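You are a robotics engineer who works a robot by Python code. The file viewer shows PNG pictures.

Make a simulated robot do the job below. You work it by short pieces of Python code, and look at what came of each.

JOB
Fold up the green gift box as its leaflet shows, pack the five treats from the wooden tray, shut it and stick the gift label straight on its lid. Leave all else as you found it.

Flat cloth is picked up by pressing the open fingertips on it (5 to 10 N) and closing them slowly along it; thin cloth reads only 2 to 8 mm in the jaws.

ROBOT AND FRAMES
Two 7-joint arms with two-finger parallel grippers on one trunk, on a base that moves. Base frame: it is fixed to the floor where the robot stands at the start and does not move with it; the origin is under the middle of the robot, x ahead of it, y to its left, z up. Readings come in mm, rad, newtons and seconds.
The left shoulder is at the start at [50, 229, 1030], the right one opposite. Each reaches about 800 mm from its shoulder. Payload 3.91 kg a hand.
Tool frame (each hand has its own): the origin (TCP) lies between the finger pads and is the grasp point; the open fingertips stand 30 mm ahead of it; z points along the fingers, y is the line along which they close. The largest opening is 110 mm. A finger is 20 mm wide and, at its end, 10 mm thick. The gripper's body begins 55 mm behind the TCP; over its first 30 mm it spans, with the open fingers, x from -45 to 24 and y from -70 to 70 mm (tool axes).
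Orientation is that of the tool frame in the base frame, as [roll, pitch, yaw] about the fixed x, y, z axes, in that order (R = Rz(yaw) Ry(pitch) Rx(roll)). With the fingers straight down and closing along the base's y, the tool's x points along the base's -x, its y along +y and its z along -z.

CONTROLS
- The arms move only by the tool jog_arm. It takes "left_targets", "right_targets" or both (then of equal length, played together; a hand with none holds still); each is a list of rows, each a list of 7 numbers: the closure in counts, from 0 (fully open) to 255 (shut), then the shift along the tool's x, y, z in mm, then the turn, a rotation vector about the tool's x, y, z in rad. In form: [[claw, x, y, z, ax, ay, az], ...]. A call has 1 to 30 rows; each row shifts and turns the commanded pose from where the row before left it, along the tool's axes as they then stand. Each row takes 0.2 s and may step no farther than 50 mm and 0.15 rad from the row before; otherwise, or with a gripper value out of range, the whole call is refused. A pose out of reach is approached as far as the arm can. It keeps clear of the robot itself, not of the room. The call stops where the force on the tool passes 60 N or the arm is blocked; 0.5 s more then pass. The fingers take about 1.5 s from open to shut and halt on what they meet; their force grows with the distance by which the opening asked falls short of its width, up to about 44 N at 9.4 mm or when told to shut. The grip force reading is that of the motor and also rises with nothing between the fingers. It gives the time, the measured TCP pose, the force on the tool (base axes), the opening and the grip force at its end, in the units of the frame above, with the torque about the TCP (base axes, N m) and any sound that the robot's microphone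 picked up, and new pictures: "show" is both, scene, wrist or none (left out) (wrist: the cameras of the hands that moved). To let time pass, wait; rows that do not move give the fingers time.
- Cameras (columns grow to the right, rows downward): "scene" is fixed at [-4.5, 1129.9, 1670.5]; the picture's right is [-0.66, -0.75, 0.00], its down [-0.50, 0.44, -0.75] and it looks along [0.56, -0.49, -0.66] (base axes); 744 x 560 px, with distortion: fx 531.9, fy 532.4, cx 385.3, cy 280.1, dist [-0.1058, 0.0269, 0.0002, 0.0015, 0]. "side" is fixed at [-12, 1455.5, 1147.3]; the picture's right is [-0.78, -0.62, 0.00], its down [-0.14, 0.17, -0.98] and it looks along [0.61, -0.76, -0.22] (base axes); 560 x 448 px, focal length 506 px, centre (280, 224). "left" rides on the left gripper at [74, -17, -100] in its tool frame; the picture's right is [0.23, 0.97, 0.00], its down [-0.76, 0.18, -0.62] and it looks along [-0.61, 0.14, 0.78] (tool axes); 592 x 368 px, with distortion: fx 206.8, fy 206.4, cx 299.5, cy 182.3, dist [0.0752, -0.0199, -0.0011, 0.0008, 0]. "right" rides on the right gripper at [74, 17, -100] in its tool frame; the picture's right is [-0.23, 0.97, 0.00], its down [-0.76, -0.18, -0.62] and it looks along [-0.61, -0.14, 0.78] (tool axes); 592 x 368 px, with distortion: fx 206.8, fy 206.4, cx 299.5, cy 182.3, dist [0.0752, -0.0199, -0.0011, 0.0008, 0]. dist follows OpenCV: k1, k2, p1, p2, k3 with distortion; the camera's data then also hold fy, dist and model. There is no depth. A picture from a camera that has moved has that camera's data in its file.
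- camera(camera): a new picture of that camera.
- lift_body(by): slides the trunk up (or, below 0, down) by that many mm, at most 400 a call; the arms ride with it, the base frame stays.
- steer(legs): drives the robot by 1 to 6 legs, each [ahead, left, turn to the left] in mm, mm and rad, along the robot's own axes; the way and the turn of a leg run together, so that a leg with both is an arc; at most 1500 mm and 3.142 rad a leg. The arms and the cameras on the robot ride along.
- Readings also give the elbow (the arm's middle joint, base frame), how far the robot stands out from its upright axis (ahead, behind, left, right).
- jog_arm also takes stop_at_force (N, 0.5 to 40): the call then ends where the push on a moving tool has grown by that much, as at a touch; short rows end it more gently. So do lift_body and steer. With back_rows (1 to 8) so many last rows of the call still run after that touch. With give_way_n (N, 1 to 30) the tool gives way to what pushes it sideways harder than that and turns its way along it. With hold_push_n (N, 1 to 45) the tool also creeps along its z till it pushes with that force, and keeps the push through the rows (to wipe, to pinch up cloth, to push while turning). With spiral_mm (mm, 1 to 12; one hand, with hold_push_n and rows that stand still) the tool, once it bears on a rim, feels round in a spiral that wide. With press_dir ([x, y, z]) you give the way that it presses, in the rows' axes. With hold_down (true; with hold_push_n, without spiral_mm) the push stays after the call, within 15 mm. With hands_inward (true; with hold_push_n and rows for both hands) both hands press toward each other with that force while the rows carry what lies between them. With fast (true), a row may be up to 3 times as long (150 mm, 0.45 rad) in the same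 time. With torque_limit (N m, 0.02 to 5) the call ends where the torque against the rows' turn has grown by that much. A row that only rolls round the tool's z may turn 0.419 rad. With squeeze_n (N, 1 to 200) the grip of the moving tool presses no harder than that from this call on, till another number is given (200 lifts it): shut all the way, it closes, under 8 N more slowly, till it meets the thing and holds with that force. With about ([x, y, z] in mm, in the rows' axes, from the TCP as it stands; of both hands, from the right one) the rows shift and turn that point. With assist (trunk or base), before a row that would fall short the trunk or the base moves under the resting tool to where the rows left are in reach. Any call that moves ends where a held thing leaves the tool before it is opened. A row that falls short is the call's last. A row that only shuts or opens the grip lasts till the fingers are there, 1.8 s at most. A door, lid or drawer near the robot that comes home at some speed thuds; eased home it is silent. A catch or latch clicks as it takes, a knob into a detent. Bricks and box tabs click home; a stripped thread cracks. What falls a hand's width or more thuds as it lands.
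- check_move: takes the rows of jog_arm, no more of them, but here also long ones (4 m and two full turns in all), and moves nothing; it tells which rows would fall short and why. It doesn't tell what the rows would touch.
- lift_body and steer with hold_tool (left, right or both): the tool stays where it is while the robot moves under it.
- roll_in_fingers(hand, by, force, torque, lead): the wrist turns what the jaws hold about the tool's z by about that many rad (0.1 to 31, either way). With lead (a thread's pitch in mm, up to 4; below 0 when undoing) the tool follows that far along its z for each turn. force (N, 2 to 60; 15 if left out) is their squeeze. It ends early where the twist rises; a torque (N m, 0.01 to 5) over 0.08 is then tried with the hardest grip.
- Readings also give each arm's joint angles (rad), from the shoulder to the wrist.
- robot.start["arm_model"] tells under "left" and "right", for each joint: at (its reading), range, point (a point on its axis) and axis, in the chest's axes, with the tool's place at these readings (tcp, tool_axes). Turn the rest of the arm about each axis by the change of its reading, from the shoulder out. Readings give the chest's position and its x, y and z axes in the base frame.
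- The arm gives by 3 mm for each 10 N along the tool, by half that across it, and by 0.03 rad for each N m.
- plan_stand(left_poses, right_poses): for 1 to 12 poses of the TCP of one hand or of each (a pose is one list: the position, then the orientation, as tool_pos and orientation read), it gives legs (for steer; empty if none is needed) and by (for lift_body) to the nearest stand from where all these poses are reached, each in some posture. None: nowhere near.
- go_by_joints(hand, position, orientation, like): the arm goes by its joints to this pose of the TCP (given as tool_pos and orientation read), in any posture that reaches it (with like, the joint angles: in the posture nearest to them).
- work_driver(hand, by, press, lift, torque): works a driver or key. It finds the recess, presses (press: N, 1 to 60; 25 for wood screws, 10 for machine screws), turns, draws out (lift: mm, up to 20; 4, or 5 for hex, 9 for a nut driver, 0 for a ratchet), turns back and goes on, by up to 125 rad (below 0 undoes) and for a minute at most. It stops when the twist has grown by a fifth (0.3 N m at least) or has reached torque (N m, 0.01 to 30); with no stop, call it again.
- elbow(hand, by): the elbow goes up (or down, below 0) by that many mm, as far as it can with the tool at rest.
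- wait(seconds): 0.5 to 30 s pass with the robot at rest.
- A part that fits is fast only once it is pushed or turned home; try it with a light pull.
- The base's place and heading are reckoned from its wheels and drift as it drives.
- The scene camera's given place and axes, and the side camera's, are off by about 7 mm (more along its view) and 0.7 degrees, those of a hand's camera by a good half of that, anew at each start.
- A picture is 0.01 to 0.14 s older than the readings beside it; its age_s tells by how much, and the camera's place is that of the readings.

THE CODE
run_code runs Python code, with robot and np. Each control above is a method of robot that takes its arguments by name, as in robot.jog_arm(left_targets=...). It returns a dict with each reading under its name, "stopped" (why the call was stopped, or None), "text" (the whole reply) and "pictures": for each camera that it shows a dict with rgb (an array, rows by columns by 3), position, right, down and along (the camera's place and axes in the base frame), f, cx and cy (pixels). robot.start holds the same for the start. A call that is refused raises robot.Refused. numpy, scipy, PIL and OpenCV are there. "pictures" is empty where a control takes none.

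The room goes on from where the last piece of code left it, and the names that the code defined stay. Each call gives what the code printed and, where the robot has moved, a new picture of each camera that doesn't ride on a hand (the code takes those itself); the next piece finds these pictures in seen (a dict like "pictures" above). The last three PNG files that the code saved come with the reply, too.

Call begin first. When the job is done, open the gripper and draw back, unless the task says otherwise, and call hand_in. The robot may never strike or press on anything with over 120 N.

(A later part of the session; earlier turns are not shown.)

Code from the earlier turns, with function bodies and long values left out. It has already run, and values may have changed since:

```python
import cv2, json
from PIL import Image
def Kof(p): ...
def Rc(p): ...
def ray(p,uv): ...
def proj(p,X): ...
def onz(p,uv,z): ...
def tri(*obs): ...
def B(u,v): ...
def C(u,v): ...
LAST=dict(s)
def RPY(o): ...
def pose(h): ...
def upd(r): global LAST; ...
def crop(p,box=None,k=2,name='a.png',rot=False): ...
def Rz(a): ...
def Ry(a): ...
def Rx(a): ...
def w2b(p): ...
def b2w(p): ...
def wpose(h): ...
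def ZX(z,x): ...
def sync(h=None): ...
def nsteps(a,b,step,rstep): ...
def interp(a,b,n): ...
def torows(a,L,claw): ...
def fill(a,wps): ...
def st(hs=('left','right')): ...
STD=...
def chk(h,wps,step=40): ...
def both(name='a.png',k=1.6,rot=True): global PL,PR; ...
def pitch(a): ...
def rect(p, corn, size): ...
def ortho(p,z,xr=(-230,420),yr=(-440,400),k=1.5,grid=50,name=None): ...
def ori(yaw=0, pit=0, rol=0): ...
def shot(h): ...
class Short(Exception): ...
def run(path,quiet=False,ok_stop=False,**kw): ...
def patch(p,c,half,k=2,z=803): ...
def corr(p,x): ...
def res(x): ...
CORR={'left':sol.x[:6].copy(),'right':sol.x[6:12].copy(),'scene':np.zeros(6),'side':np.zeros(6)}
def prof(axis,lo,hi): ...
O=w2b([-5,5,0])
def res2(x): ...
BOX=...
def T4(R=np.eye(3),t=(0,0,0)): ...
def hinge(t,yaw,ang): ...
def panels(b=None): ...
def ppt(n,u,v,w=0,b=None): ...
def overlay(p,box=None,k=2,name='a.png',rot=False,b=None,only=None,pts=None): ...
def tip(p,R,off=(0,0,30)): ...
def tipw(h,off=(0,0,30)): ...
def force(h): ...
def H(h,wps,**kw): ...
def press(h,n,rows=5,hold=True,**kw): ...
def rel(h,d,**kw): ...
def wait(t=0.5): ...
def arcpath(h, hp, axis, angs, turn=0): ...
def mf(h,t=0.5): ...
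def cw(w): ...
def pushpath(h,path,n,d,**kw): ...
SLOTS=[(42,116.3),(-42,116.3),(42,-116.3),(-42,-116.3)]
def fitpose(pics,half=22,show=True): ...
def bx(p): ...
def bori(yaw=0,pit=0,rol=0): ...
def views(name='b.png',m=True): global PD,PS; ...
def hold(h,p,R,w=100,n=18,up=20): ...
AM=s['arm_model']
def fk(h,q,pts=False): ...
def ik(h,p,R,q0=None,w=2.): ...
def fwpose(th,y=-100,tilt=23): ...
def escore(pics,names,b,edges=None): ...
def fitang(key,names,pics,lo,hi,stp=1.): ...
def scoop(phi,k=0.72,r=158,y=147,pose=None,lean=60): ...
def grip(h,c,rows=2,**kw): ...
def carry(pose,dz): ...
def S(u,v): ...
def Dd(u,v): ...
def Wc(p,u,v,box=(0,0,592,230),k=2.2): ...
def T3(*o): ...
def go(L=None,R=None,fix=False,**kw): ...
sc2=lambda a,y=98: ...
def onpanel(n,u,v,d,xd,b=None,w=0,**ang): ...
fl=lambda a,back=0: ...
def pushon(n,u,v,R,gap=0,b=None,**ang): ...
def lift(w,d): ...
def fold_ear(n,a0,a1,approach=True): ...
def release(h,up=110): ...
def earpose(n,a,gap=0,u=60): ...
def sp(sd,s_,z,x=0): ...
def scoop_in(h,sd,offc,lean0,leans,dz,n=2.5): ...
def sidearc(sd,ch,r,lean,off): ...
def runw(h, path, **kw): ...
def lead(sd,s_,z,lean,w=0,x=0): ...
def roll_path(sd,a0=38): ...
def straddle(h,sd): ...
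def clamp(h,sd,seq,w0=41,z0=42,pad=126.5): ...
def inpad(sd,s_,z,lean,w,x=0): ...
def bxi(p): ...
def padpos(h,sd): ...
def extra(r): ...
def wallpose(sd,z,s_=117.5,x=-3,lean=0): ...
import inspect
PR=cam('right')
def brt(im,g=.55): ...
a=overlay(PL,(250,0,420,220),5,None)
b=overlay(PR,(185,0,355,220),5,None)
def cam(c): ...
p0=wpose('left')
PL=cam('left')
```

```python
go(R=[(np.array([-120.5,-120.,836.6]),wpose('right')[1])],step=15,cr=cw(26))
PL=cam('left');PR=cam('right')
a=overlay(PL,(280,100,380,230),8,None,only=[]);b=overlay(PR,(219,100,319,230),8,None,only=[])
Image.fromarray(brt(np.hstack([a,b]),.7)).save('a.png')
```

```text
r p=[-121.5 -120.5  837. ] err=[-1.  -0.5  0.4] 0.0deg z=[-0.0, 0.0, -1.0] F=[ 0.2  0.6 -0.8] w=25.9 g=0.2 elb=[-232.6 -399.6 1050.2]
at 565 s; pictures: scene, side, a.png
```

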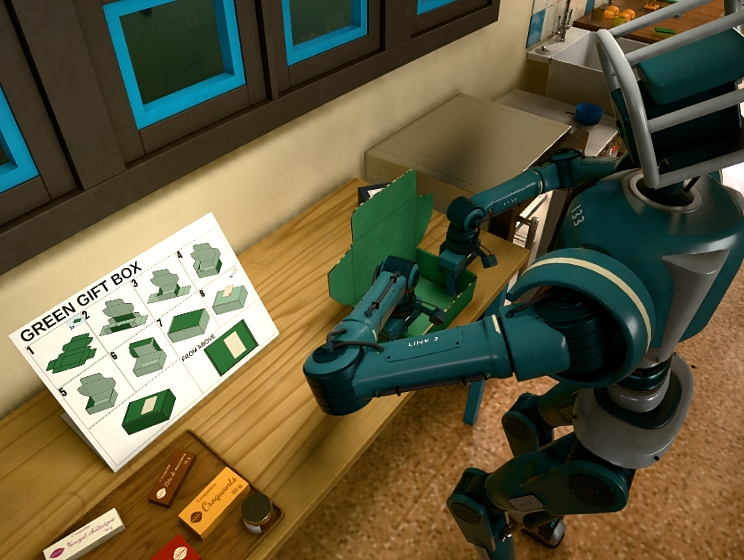

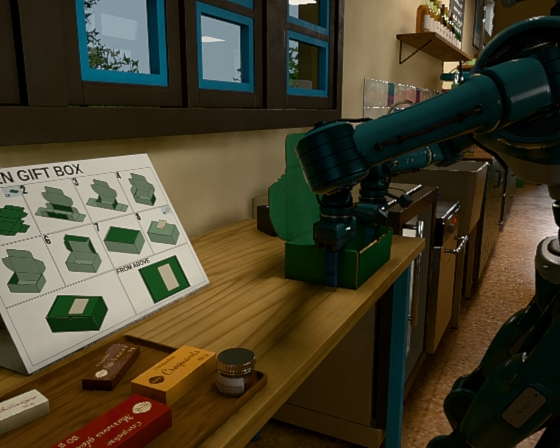

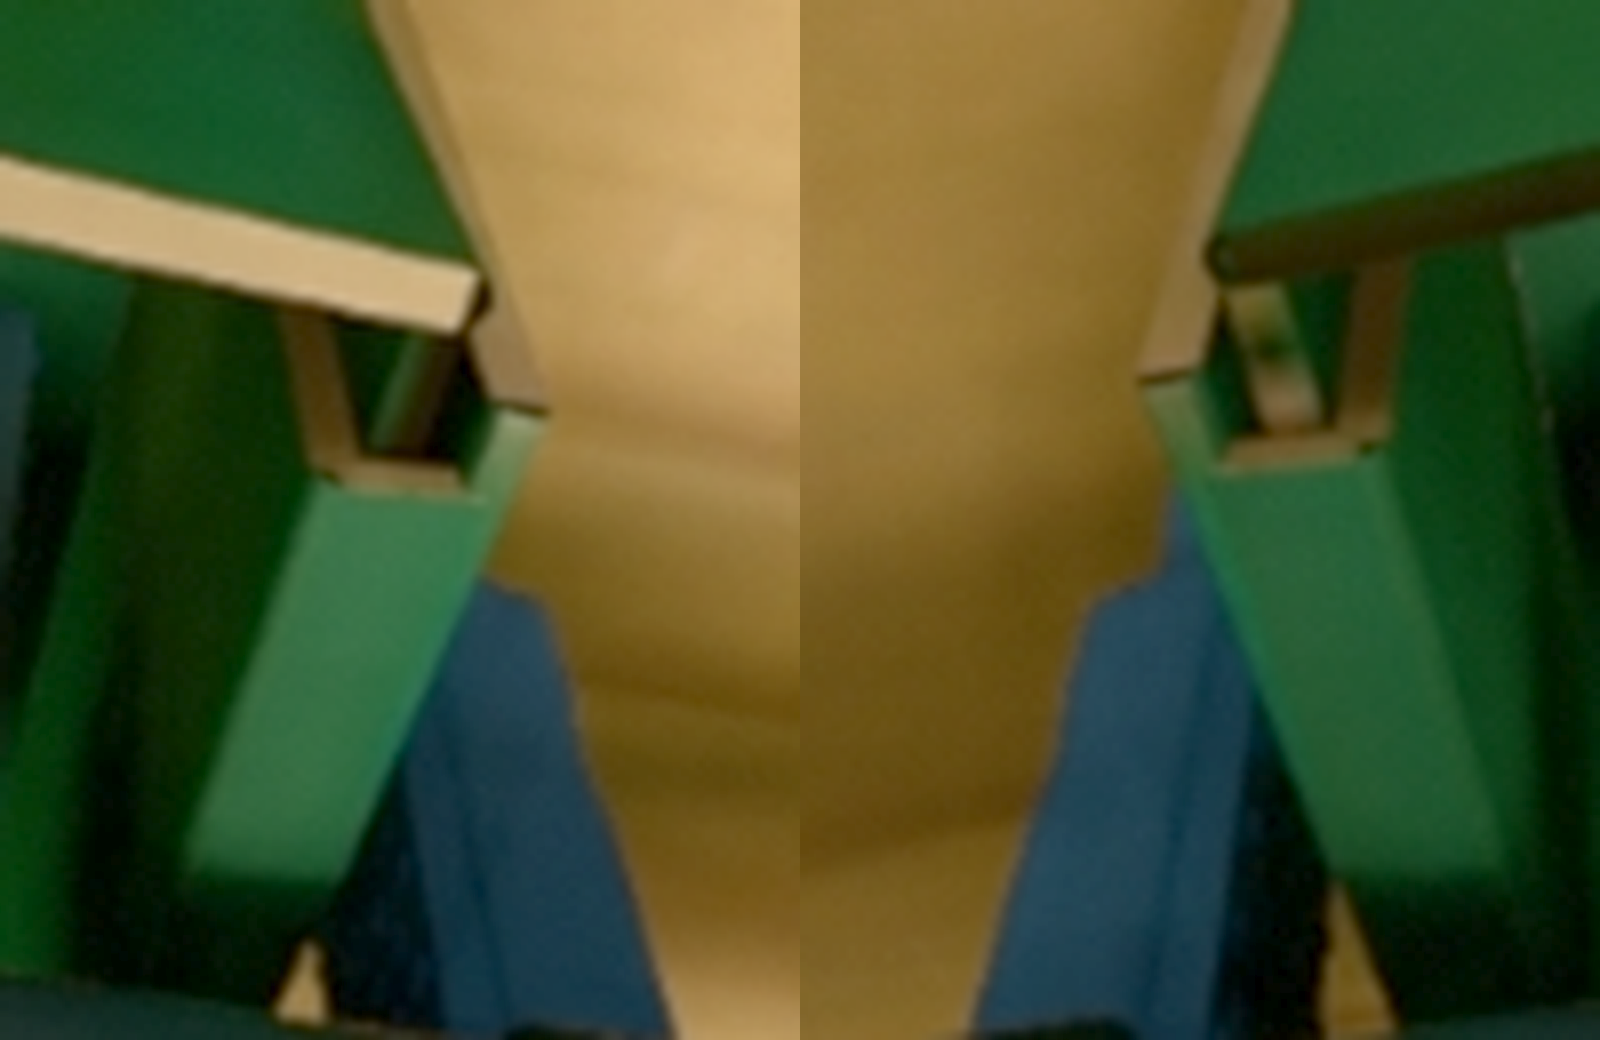

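```python
grip('right',255,4,squeeze_n=200)
Rl=ori(0,0,0)
go(L=[(np.array([-120,119.5,925.]),Rl)],quiet=True)
go(L=[(np.array([-95,118,925.]),Rl)],cl=255,quiet=True)
grip('left',255,2)
go(L=[(np.array([-95,118,917.]),Rl)],fix=True)
press('left',12,rows=8,hold=False)
print(tipw('left'))
wait(.5)
rel('left',[0,0,12])
```

```text
r p=[-121.5 -120.6  837.2] err=[-1.  -0.6  0.6] 0.0deg z=[-0.0, 0.0, -1.0] F=[ 1.1 -0.5  0.2] w=9.0 g=43.8 elb=[-232.5 -400.  1049.6]
l p=[-95.3 120.  925.1] err=[-0.3  2.   0.1] 0.2deg z=[0.0, 0.0, -1.0] F=[-0.  -0.2 -0.3] w=0.1 g=33.6 elb=[-206.6  399.8 1127.6]
l p=[-94.3 119.7 916.6] err=[ 0.7  1.7 -0.4] 0.1deg z=[0.0, 0.0, -1.0] F=[-0.2 -0.3  0. ] w=0.1 g=33.8 elb=[-205.5  396.  1124.7]
l p=[-96.1 117.8 916.5] err=[-1.1 -0.2 -0.5] 0.2deg z=[0.0, 0.0, -1.0] F=[0.4 0.  0.4] w=0.1 g=33.7 elb=[-205.5  396.  1124.7]
  >> heard: click, click
l p=[-95.4 117.1 912.4] err=[0. 0. 0.] 0.0deg z=[0.0, 0.0, -1.0] F=[-2.   3.1 14.2] w=0.1 g=33.6 elb=[-208.4  396.5 1121.9]
[-95.4 117.1 882.4]
l p=[-95.4 119.3 917.8] err=[ 0.   2.1 -6.6] 0.1deg z=[0.0, 0.0, -1.0] F=[-0.  -0.2  0.6] w=0.1 g=33.7 elb=[-205.9  400.8 1123.9]
at 574 s; pictures: scene, side
```

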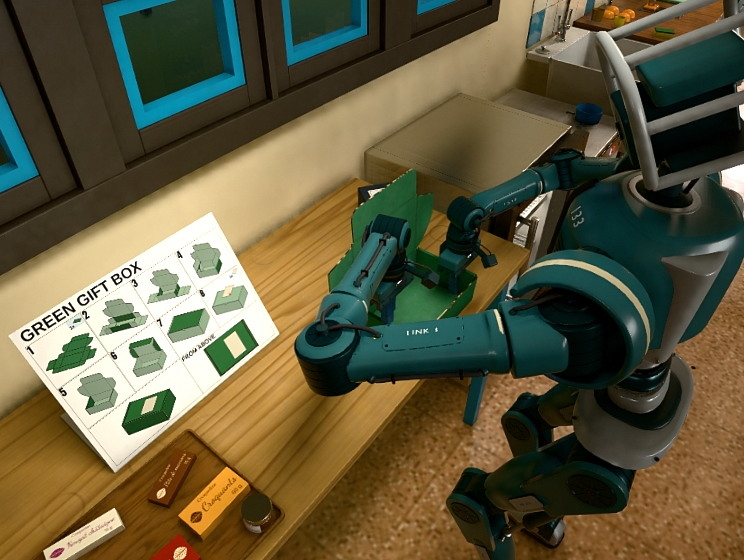

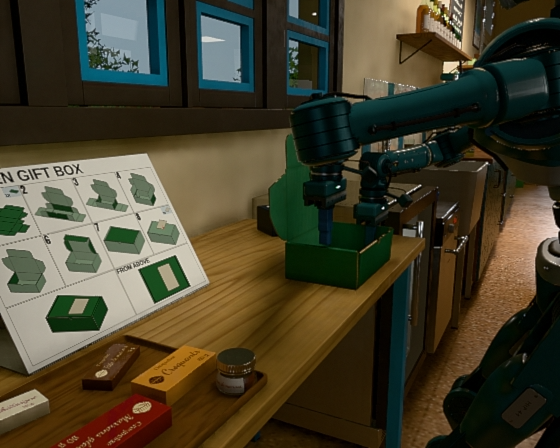

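```python
go(L=[(np.array([-150,200,1000.]),ori(0,0,0))],cl=0)
PS=cam('scene');PD=cam('side')
a=ortho(PS,835,(-230,250),(500,1150),2,50);b=ortho(PD,835,(-230,250),(500,1150),2,50)
Image.fromarray(brt(a,.75)).save('a.png')
a=overlay(PS,(0,400,320,560),4,None,only=[]);b=overlay(PD,(0,320,320,448),4,None,only=[])
Image.fromarray(brt(np.vstack([a,b]),.75)).save('b.png')
print(AM['left']['point'][0] if 'left' in AM else AM.keys());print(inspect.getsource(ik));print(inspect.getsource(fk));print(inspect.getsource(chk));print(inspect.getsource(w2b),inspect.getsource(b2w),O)
```

```text
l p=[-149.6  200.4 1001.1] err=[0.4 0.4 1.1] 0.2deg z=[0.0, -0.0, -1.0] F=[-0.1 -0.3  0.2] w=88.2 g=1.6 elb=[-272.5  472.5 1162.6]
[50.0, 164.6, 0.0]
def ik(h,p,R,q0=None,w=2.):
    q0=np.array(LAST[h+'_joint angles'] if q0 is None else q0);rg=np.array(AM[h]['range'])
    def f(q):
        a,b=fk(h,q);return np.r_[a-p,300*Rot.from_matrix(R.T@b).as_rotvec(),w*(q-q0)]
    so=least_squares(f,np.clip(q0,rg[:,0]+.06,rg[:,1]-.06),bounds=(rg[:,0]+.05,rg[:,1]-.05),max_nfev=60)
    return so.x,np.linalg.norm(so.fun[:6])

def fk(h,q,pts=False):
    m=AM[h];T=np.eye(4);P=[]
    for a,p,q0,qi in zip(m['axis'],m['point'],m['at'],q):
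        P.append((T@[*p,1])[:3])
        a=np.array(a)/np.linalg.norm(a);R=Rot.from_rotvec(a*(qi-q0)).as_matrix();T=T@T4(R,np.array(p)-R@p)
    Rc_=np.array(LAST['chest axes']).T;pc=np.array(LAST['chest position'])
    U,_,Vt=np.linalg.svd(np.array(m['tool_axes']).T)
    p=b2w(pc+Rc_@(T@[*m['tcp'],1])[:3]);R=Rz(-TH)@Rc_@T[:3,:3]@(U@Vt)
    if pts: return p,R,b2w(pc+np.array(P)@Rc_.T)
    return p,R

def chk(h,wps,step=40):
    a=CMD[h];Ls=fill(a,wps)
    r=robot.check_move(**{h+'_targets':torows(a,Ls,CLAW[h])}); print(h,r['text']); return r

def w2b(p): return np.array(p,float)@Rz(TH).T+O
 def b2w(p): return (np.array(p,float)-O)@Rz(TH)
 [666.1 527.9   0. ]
at 575 s; pictures: scene, side, a.png, b.png
```

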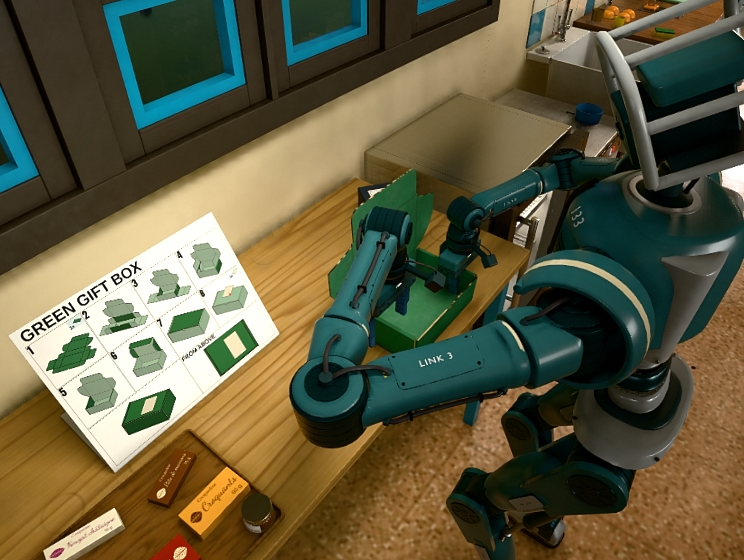

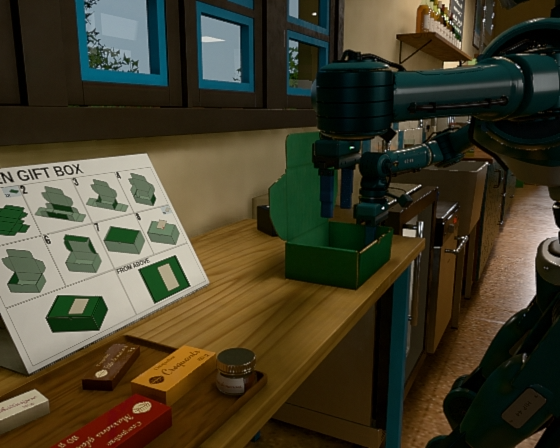

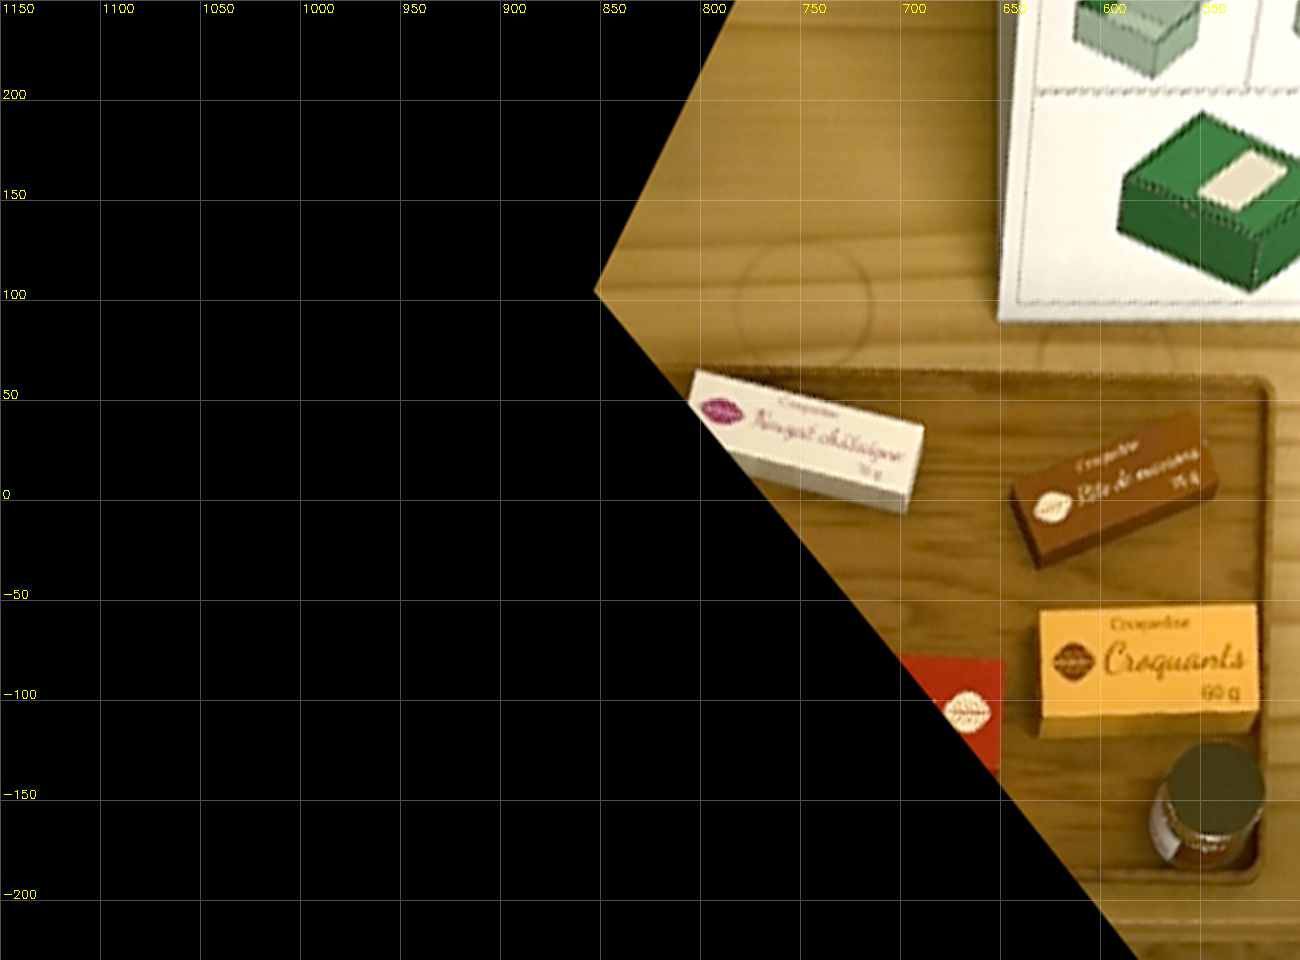

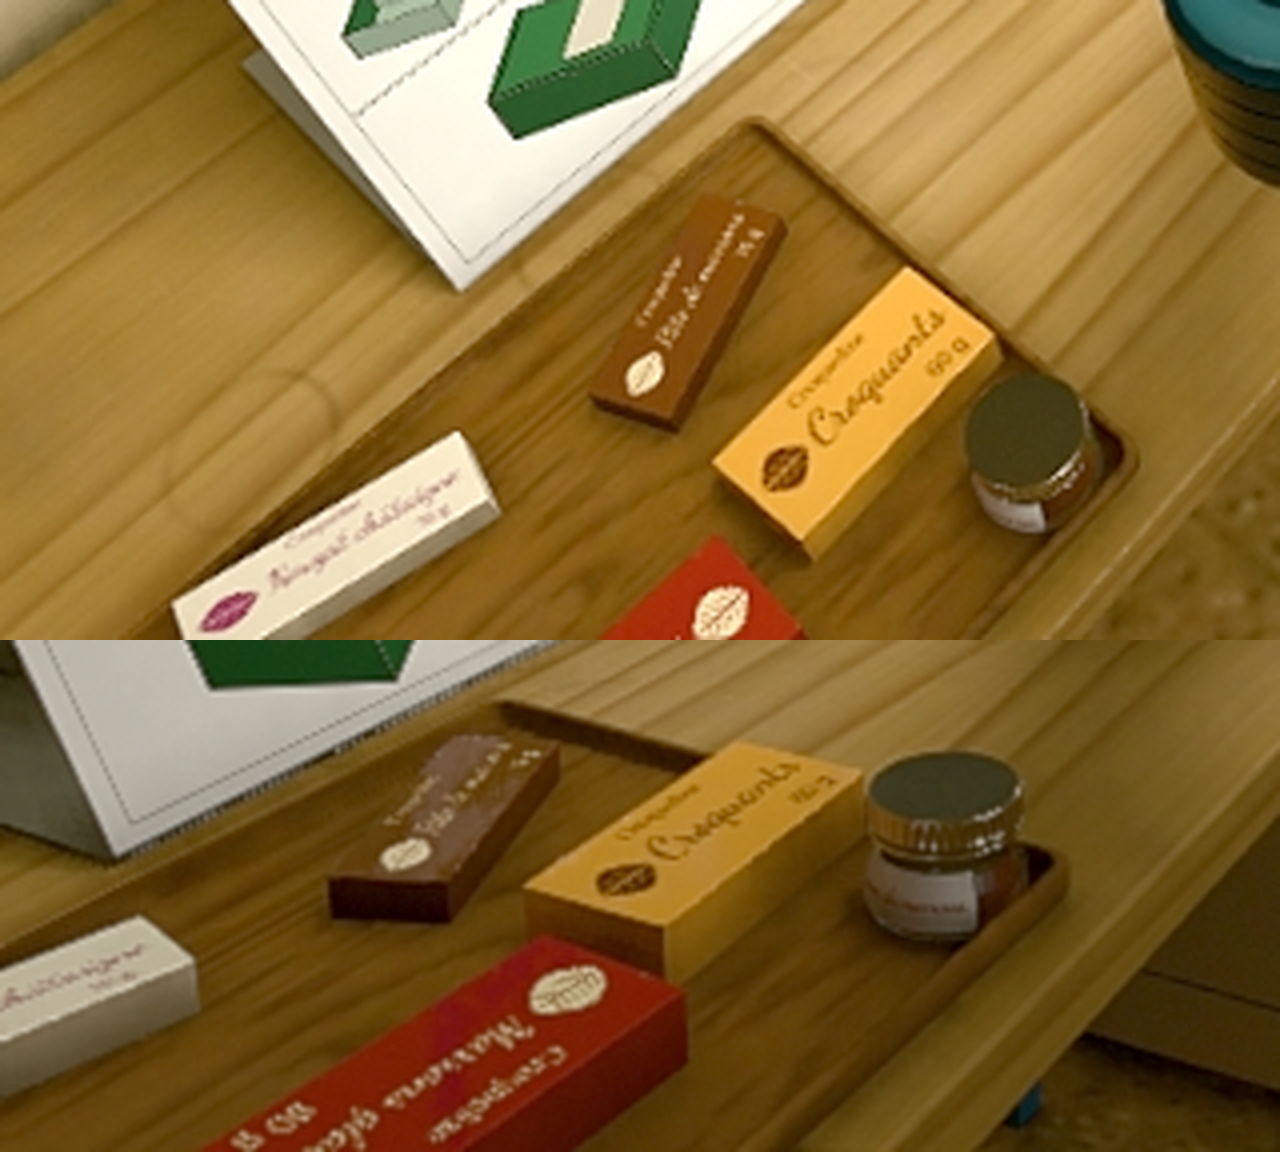

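```python
sync()
rel('right',[0,0,12],step=4)
views('b.png',False)
print(mf('right'),LAST['right_torque'])
```

```text
r p=[-121.3 -121.9  848.9] err=[ 0.4 -1.3 -0.3] 0.2deg z=[-0.01, -0.0, -1.0] F=[ 0.  -1.  -1.1] w=9.0 g=44.2 elb=[-229.4 -401.4 1054.8]
[ 0.  -0.2 -1. ] [-0.12, 0.0, 0.03]
at 576 s; pictures: scene, side, b.png
```

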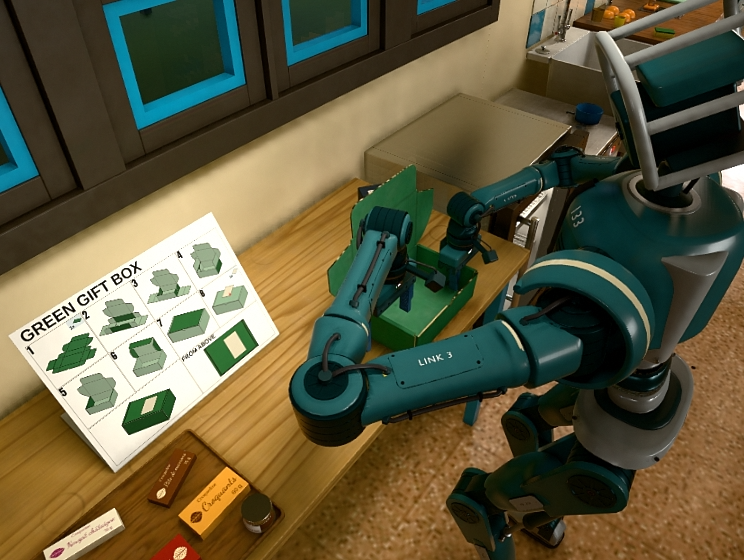

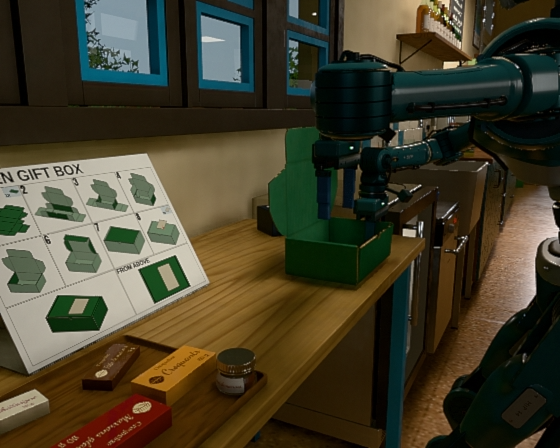

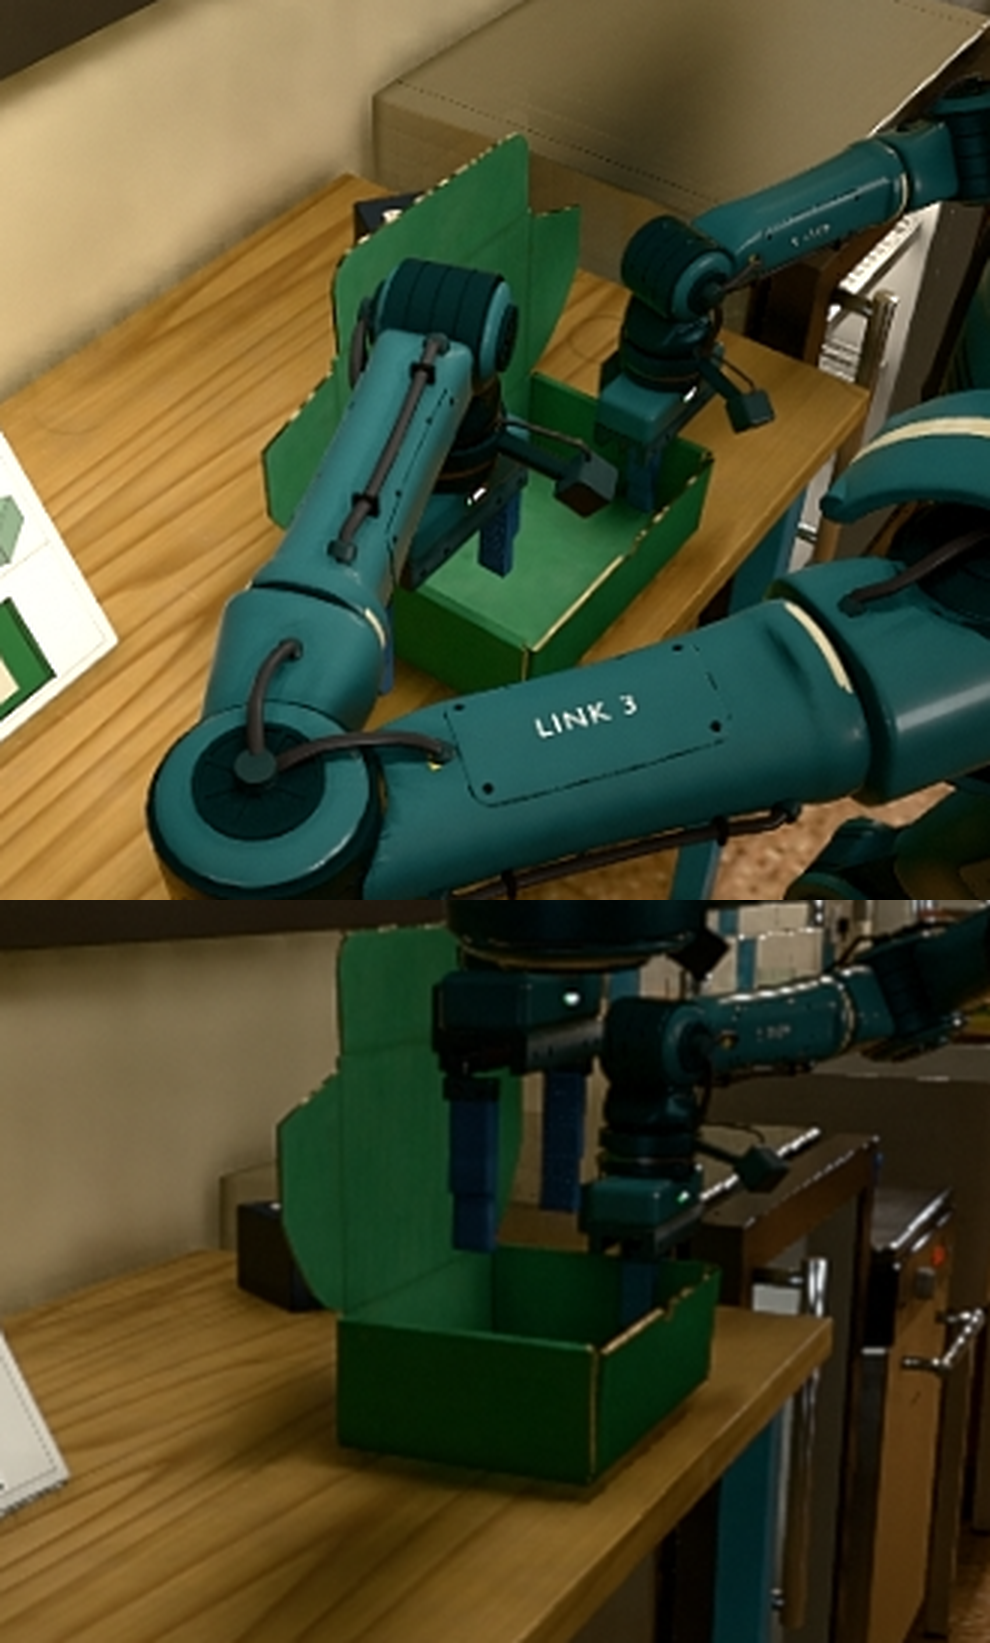

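```python
rel('right',[0,0,10],step=5)
go(L=[(np.array([-200,380,1040.]),ori(40,0,0)),(np.array([-230,480,1040.]),ori(100,25,0))])
PL=cam('left');overlay(PL,None,2,'a.png',only=[],rot=True)
```

```text
r p=[-120.  -122.8  859.9] err=[ 1.6 -2.2  0.7] 0.2deg z=[-0.01, -0.0, -1.0] F=[-0.2 -0.7 -0.9] w=9.0 g=44.0 elb=[-229.2 -401.5 1057.6]
l p=[-230.1  477.8 1038.7] err=[-0.1 -2.2 -1.3] 0.4deg z=[-0.08, 0.41, -0.91] F=[ 0.8 -0.4 -0.4] w=109.8 g=0.0 elb=[-488.3  531.9 1199. ]
at 580 s; pictures: scene, side, a.png
```

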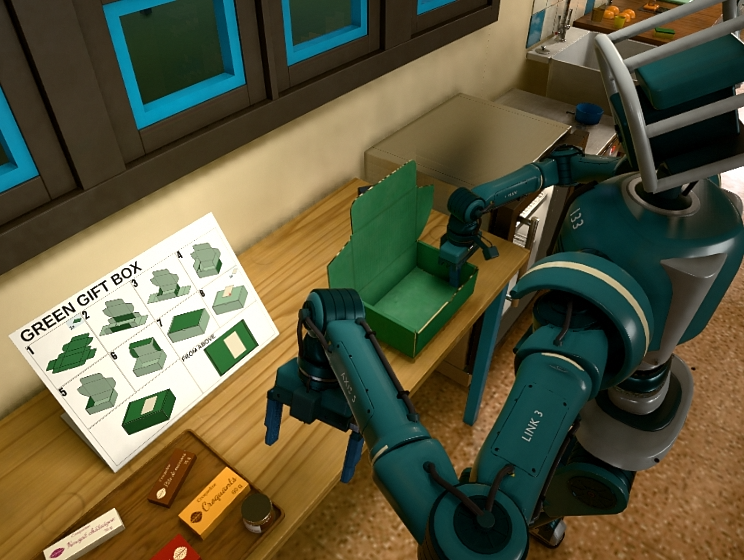

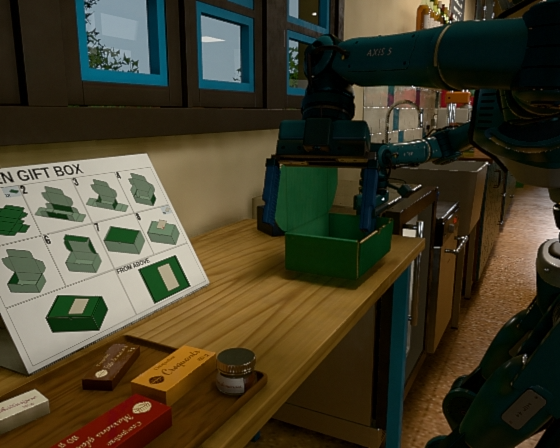

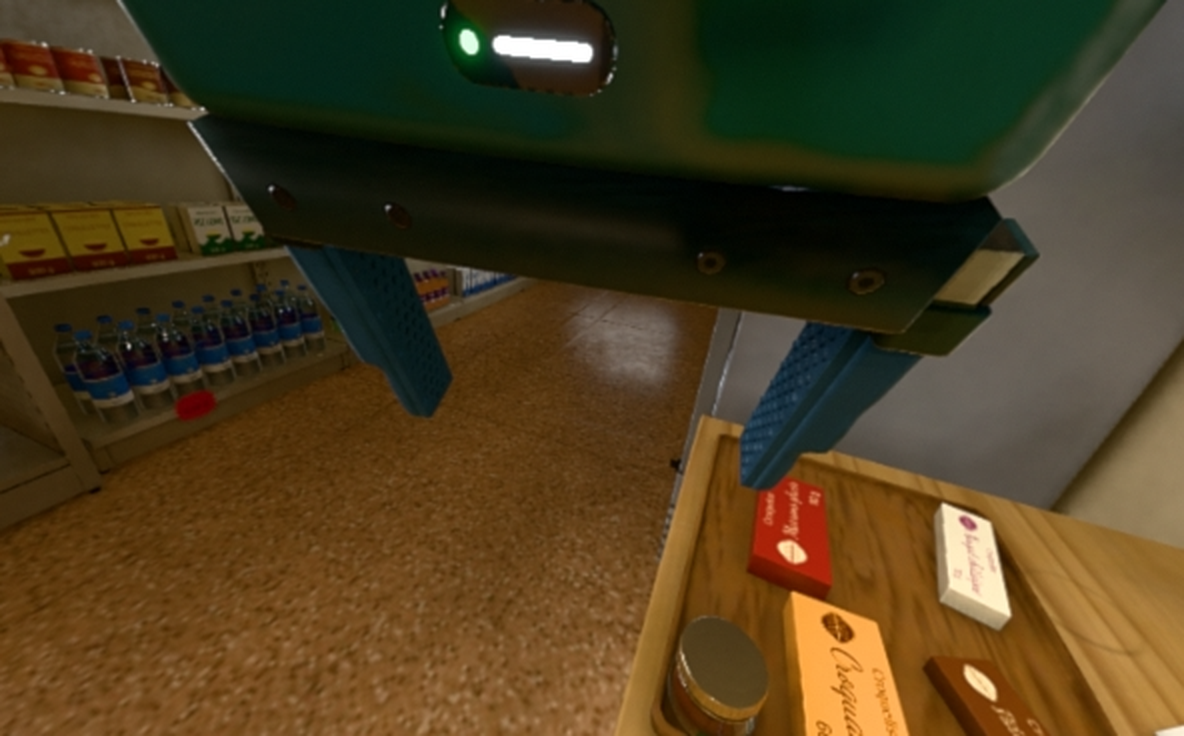

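```python
TV0=PL;PS0=cam('scene');PD0=cam('side')
go(L=[(np.array([-190,330,1040.]),ori(60,0,0))],quiet=True)
g0=wpose('right')
r=upd(robot.steer(legs=[[-3,260,0]]));extra(r);sync();st()
print(LAST['robot x, y, heading'],b2w(LAST['chest position']))
views('b.png',False)
```

```text
l p=[-189.7  591.4 1041.6] err=[0. 0. 0.] 0.0deg z=[0.0, 0.01, -1.0] F=[-0.6 -0.5  0.3] w=109.8 g=0.1 elb=[-407.5  794.2 1184.4]
r p=[-119.6  141.1  860.1] err=[0. 0. 0.] 0.0deg z=[-0.01, -0.0, -1.0] F=[-0.2 -0.5 -0.7] w=9.0 g=44.2 elb=[-228.2 -136.5 1061.3]
[122.2, 686.4, 0.177] [-506.4  258.3 1188.1]
at 585 s; pictures: scene, side, b.png
```

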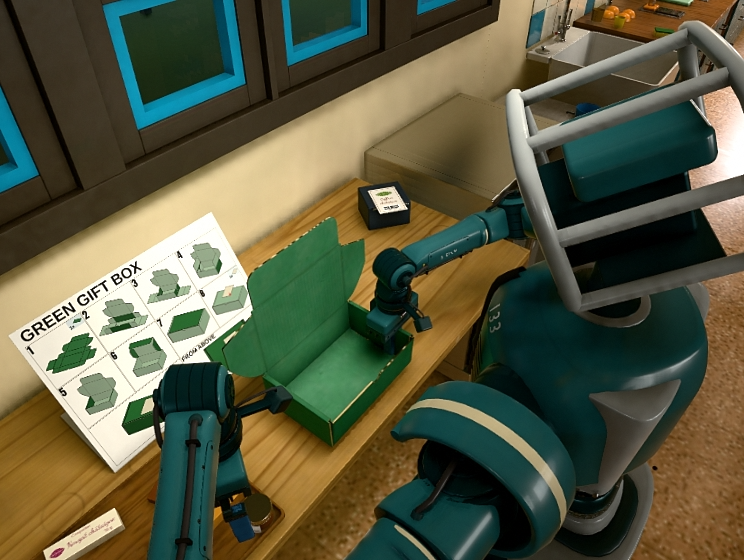

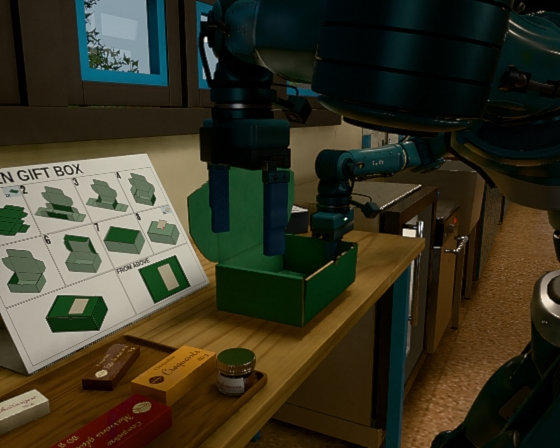

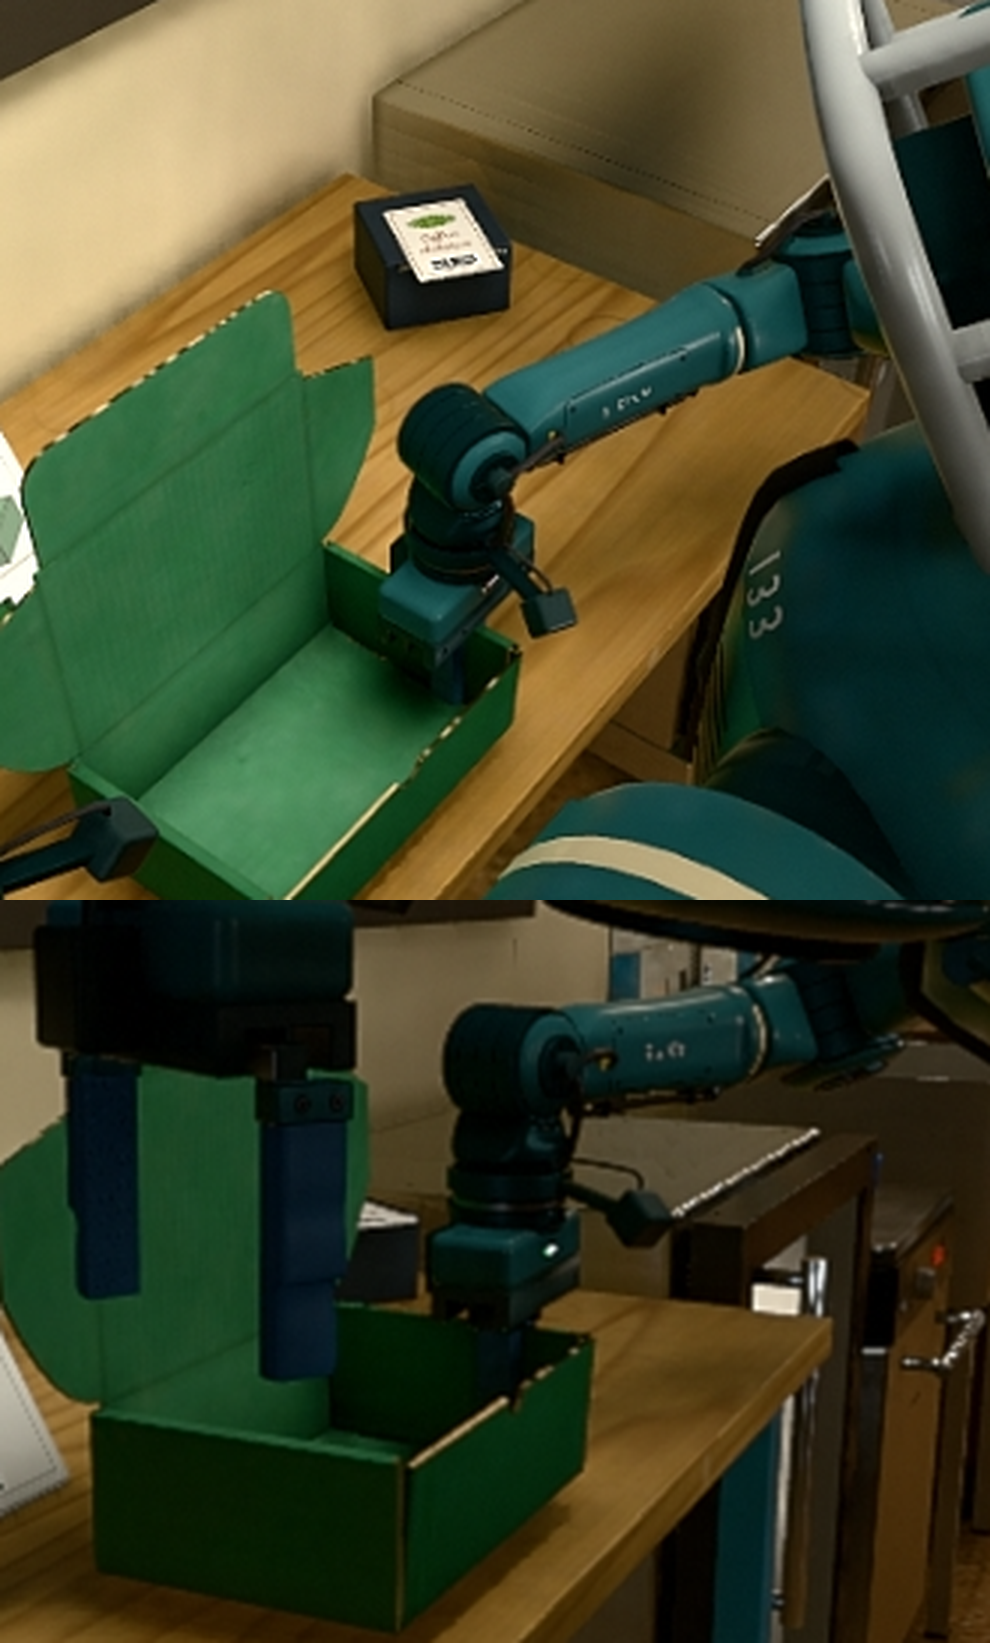

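```python
go(R=[(np.array([-116.5,139.4,843.]),ori(0,0,0))],step=8,quiet=True)
go(R=[(np.array([-116.5,139.4,837.2]),ori(0,0,0))],step=3)
grip('right',cw(30),3)
go(R=[np.array([-116.5,139.4,940.]),(np.array([-130,60,1000.]),ori(0,0,0))])
BOX['pose']=[-80,260,0]
TV=[]
for p,R in[((-90,620,1010),ori(90,-20,0)),((-60,740,990),ori(90,-25,0)),((-60,660,990),ori(0,-20,0))]:
    go(L=[(np.array(p,float),R)]);wait(.5);TV.append(cam('left'))
Image.fromarray(np.vstack([overlay(p,None,1.7,None,only=[],rot=True) for p in TV])).save('a.png')
```

```text
r p=[-117.3  138.9  836.7] err=[-0.8 -0.5 -0.5] 0.4deg z=[-0.0, 0.0, -1.0] F=[-0.3 -0.   1.8] w=9.0 g=44.6 elb=[-233.6 -135.2 1051.1]
r p=[-117.1  139.3  836.4] err=[-0.6 -0.1 -0.8] 0.4deg z=[0.0, -0.01, -1.0] F=[-0.3 -0.4  0.1] w=29.8 g=0.0 elb=[-232.5 -132.6 1051.2]
r p=[-128.8   61.2 1000. ] err=[1.2 1.2 0. ] 0.3deg z=[0.0, -0.0, -1.0] F=[ 1.1  0.4 -0.4] w=29.8 g=0.0 elb=[-260.3 -203.1 1131.1]
l p=[ -90.5  619.4 1007.7] err=[-0.5 -0.6 -2.3] 0.3deg z=[-0.0, -0.35, -0.94] F=[-0.1  0.5  0.4] w=109.8 g=0.0 elb=[-374.   785.1 1167.3]
l p=[-63.  739.8 989.1] err=[-3.  -0.2 -0.9] 0.3deg z=[-0.0, -0.42, -0.91] F=[ 0.9 -0.3 -0.7] w=109.8 g=0.1 elb=[-359.2  783.  1160. ]
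l p=[-55.1 660.9 989.7] err=[ 4.9  0.9 -0.3] 0.4deg z=[-0.34, 0.0, -0.94] F=[ 0.2 -0.5  0.1] w=109.8 g=0.2 elb=[-281.5  745.3 1154.3]
at 596 s; pictures: scene, side, a.png
```

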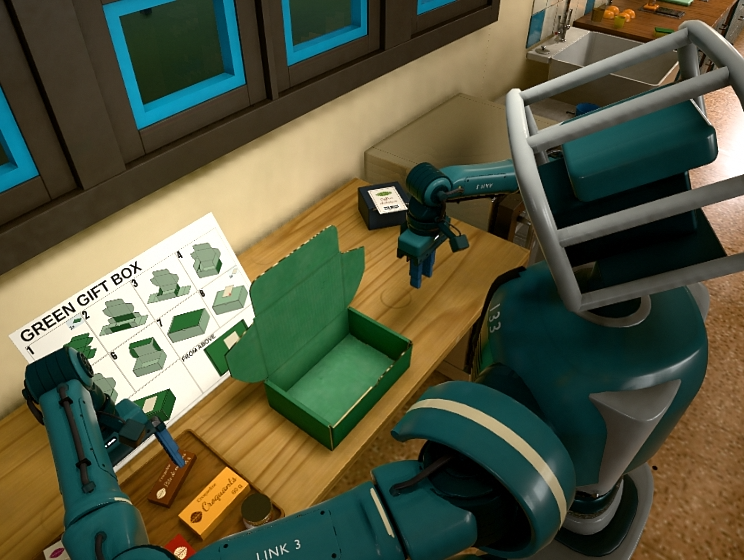

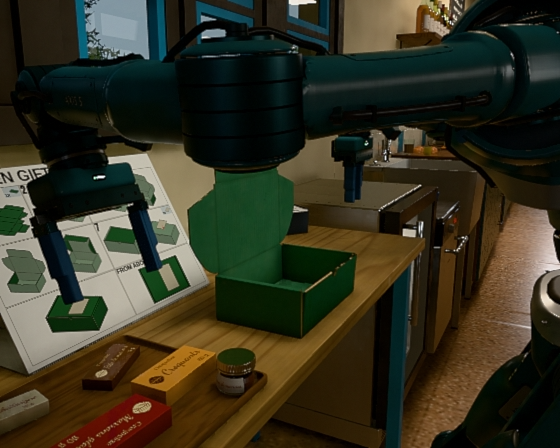

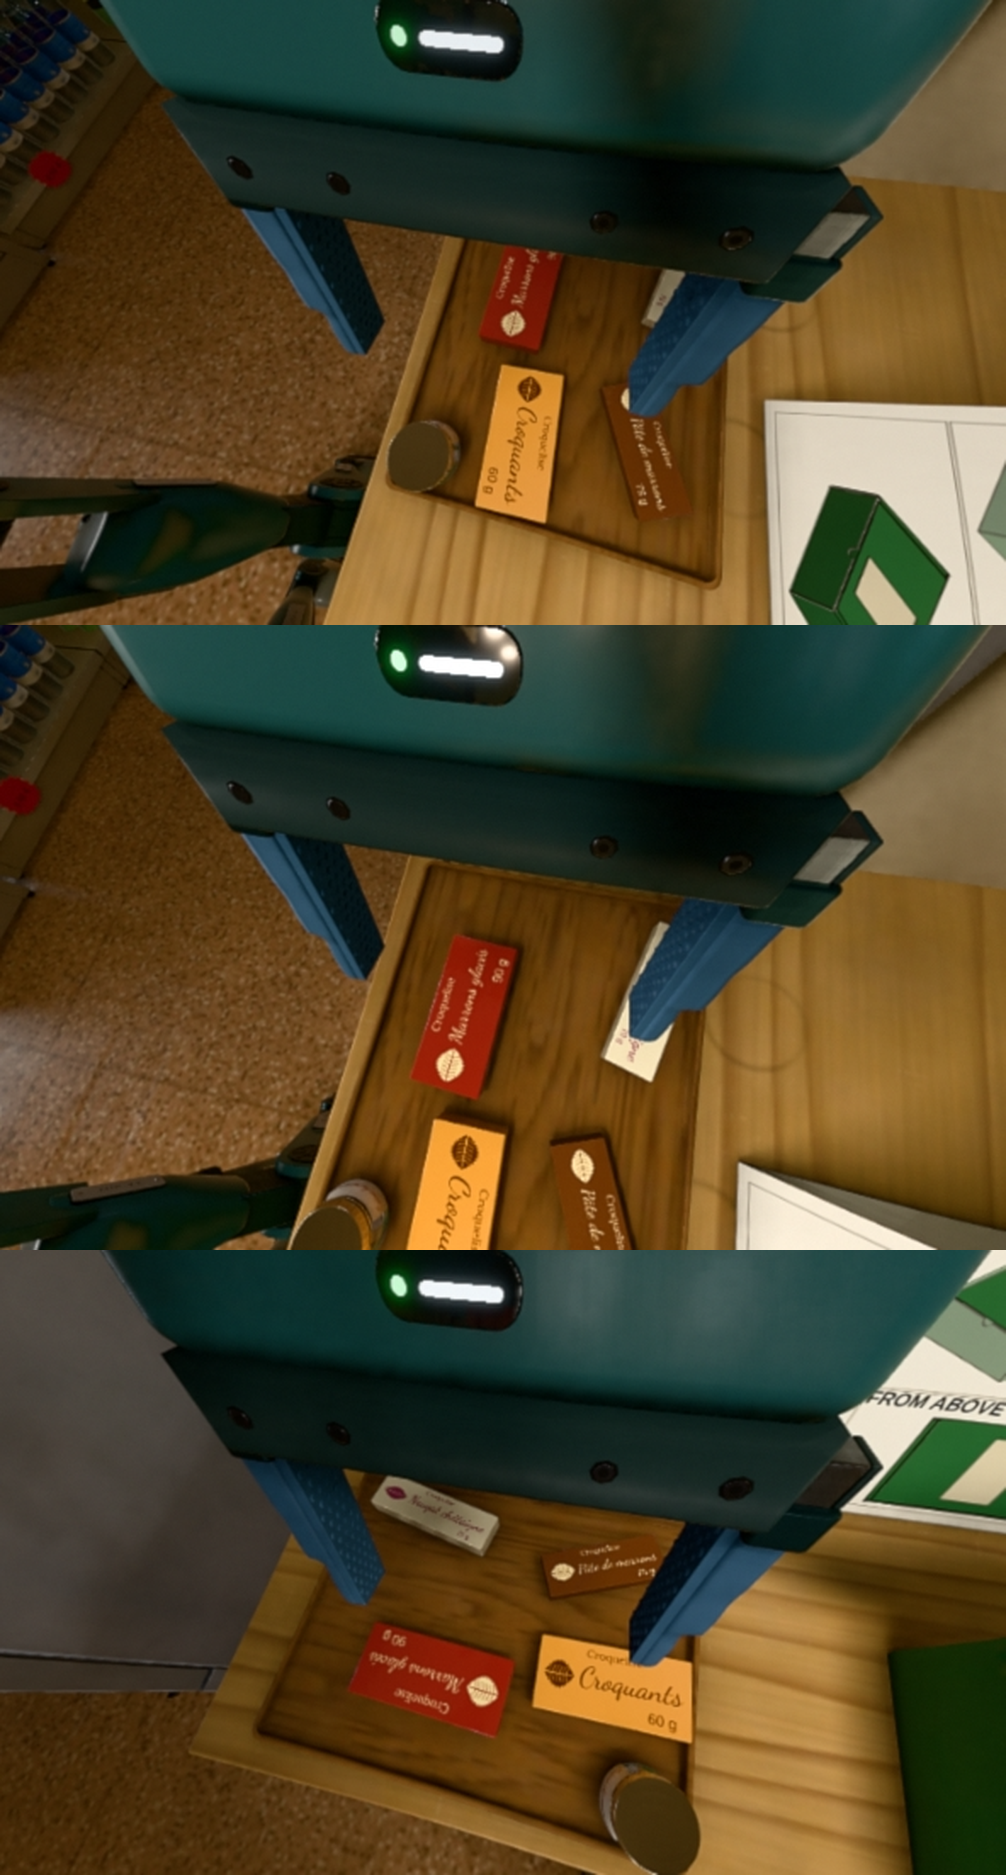

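```python
def sweep(pa,pb,c,hx,hy,zs):
    o=[]
    for z in zs:
        A=[cv2.cvtColor(ortho(p,z,(c[0]-hx,c[0]+hx),(c[1]-hy,c[1]+hy),2,0),cv2.COLOR_RGB2GRAY).astype(np.float32) for p in(pa,pb)]
        A=[cv2.GaussianBlur(a,(0,0),1.5) for a in A];A=[(a-a.mean())/a.std() for a in A];o.append((A[0]*A[1]).mean())
    i=int(np.argmax(o));return float(zs[i]),round(float(o[i]),2)
zs=np.arange(808,865,.5)
for n,c,hx,hy in[('red',(-105,670),17,20),('orange',(-82,612),15,18),('brown',(-5,622),12,14)]:
    print(n,[sweep(TV[i],TV[j],c,hx,hy,zs) for i,j in((0,1),(0,2),(1,2))],[sweep(TV[i],PS0,c,hx,hy,zs) for i in range(3)])
ims=[ortho(p,833,(-200,100),(500,860),2.4,20) for p in TV+[PS0]]
Image.fromarray(brt(np.vstack([np.hstack(ims[:2]),np.hstack(ims[2:])]),.8)).save('a.png')
```

```text
red [(832.0, 0.98), (834.0, 0.86), (824.0, 1.0)] [(835.5, 0.38), (828.0, 0.35), (835.0, 0.5)]
orange [(831.5, 0.97), (835.5, 0.8), (824.0, 1.0)] [(813.0, 0.24), (827.0, 0.25), (833.0, 0.34)]
brown [(822.0, 0.92), (819.0, 0.83), (816.5, 0.99)] [(822.5, 0.37), (814.5, 0.5), (821.0, 0.52)]
at 596 s; pictures: a.png
```

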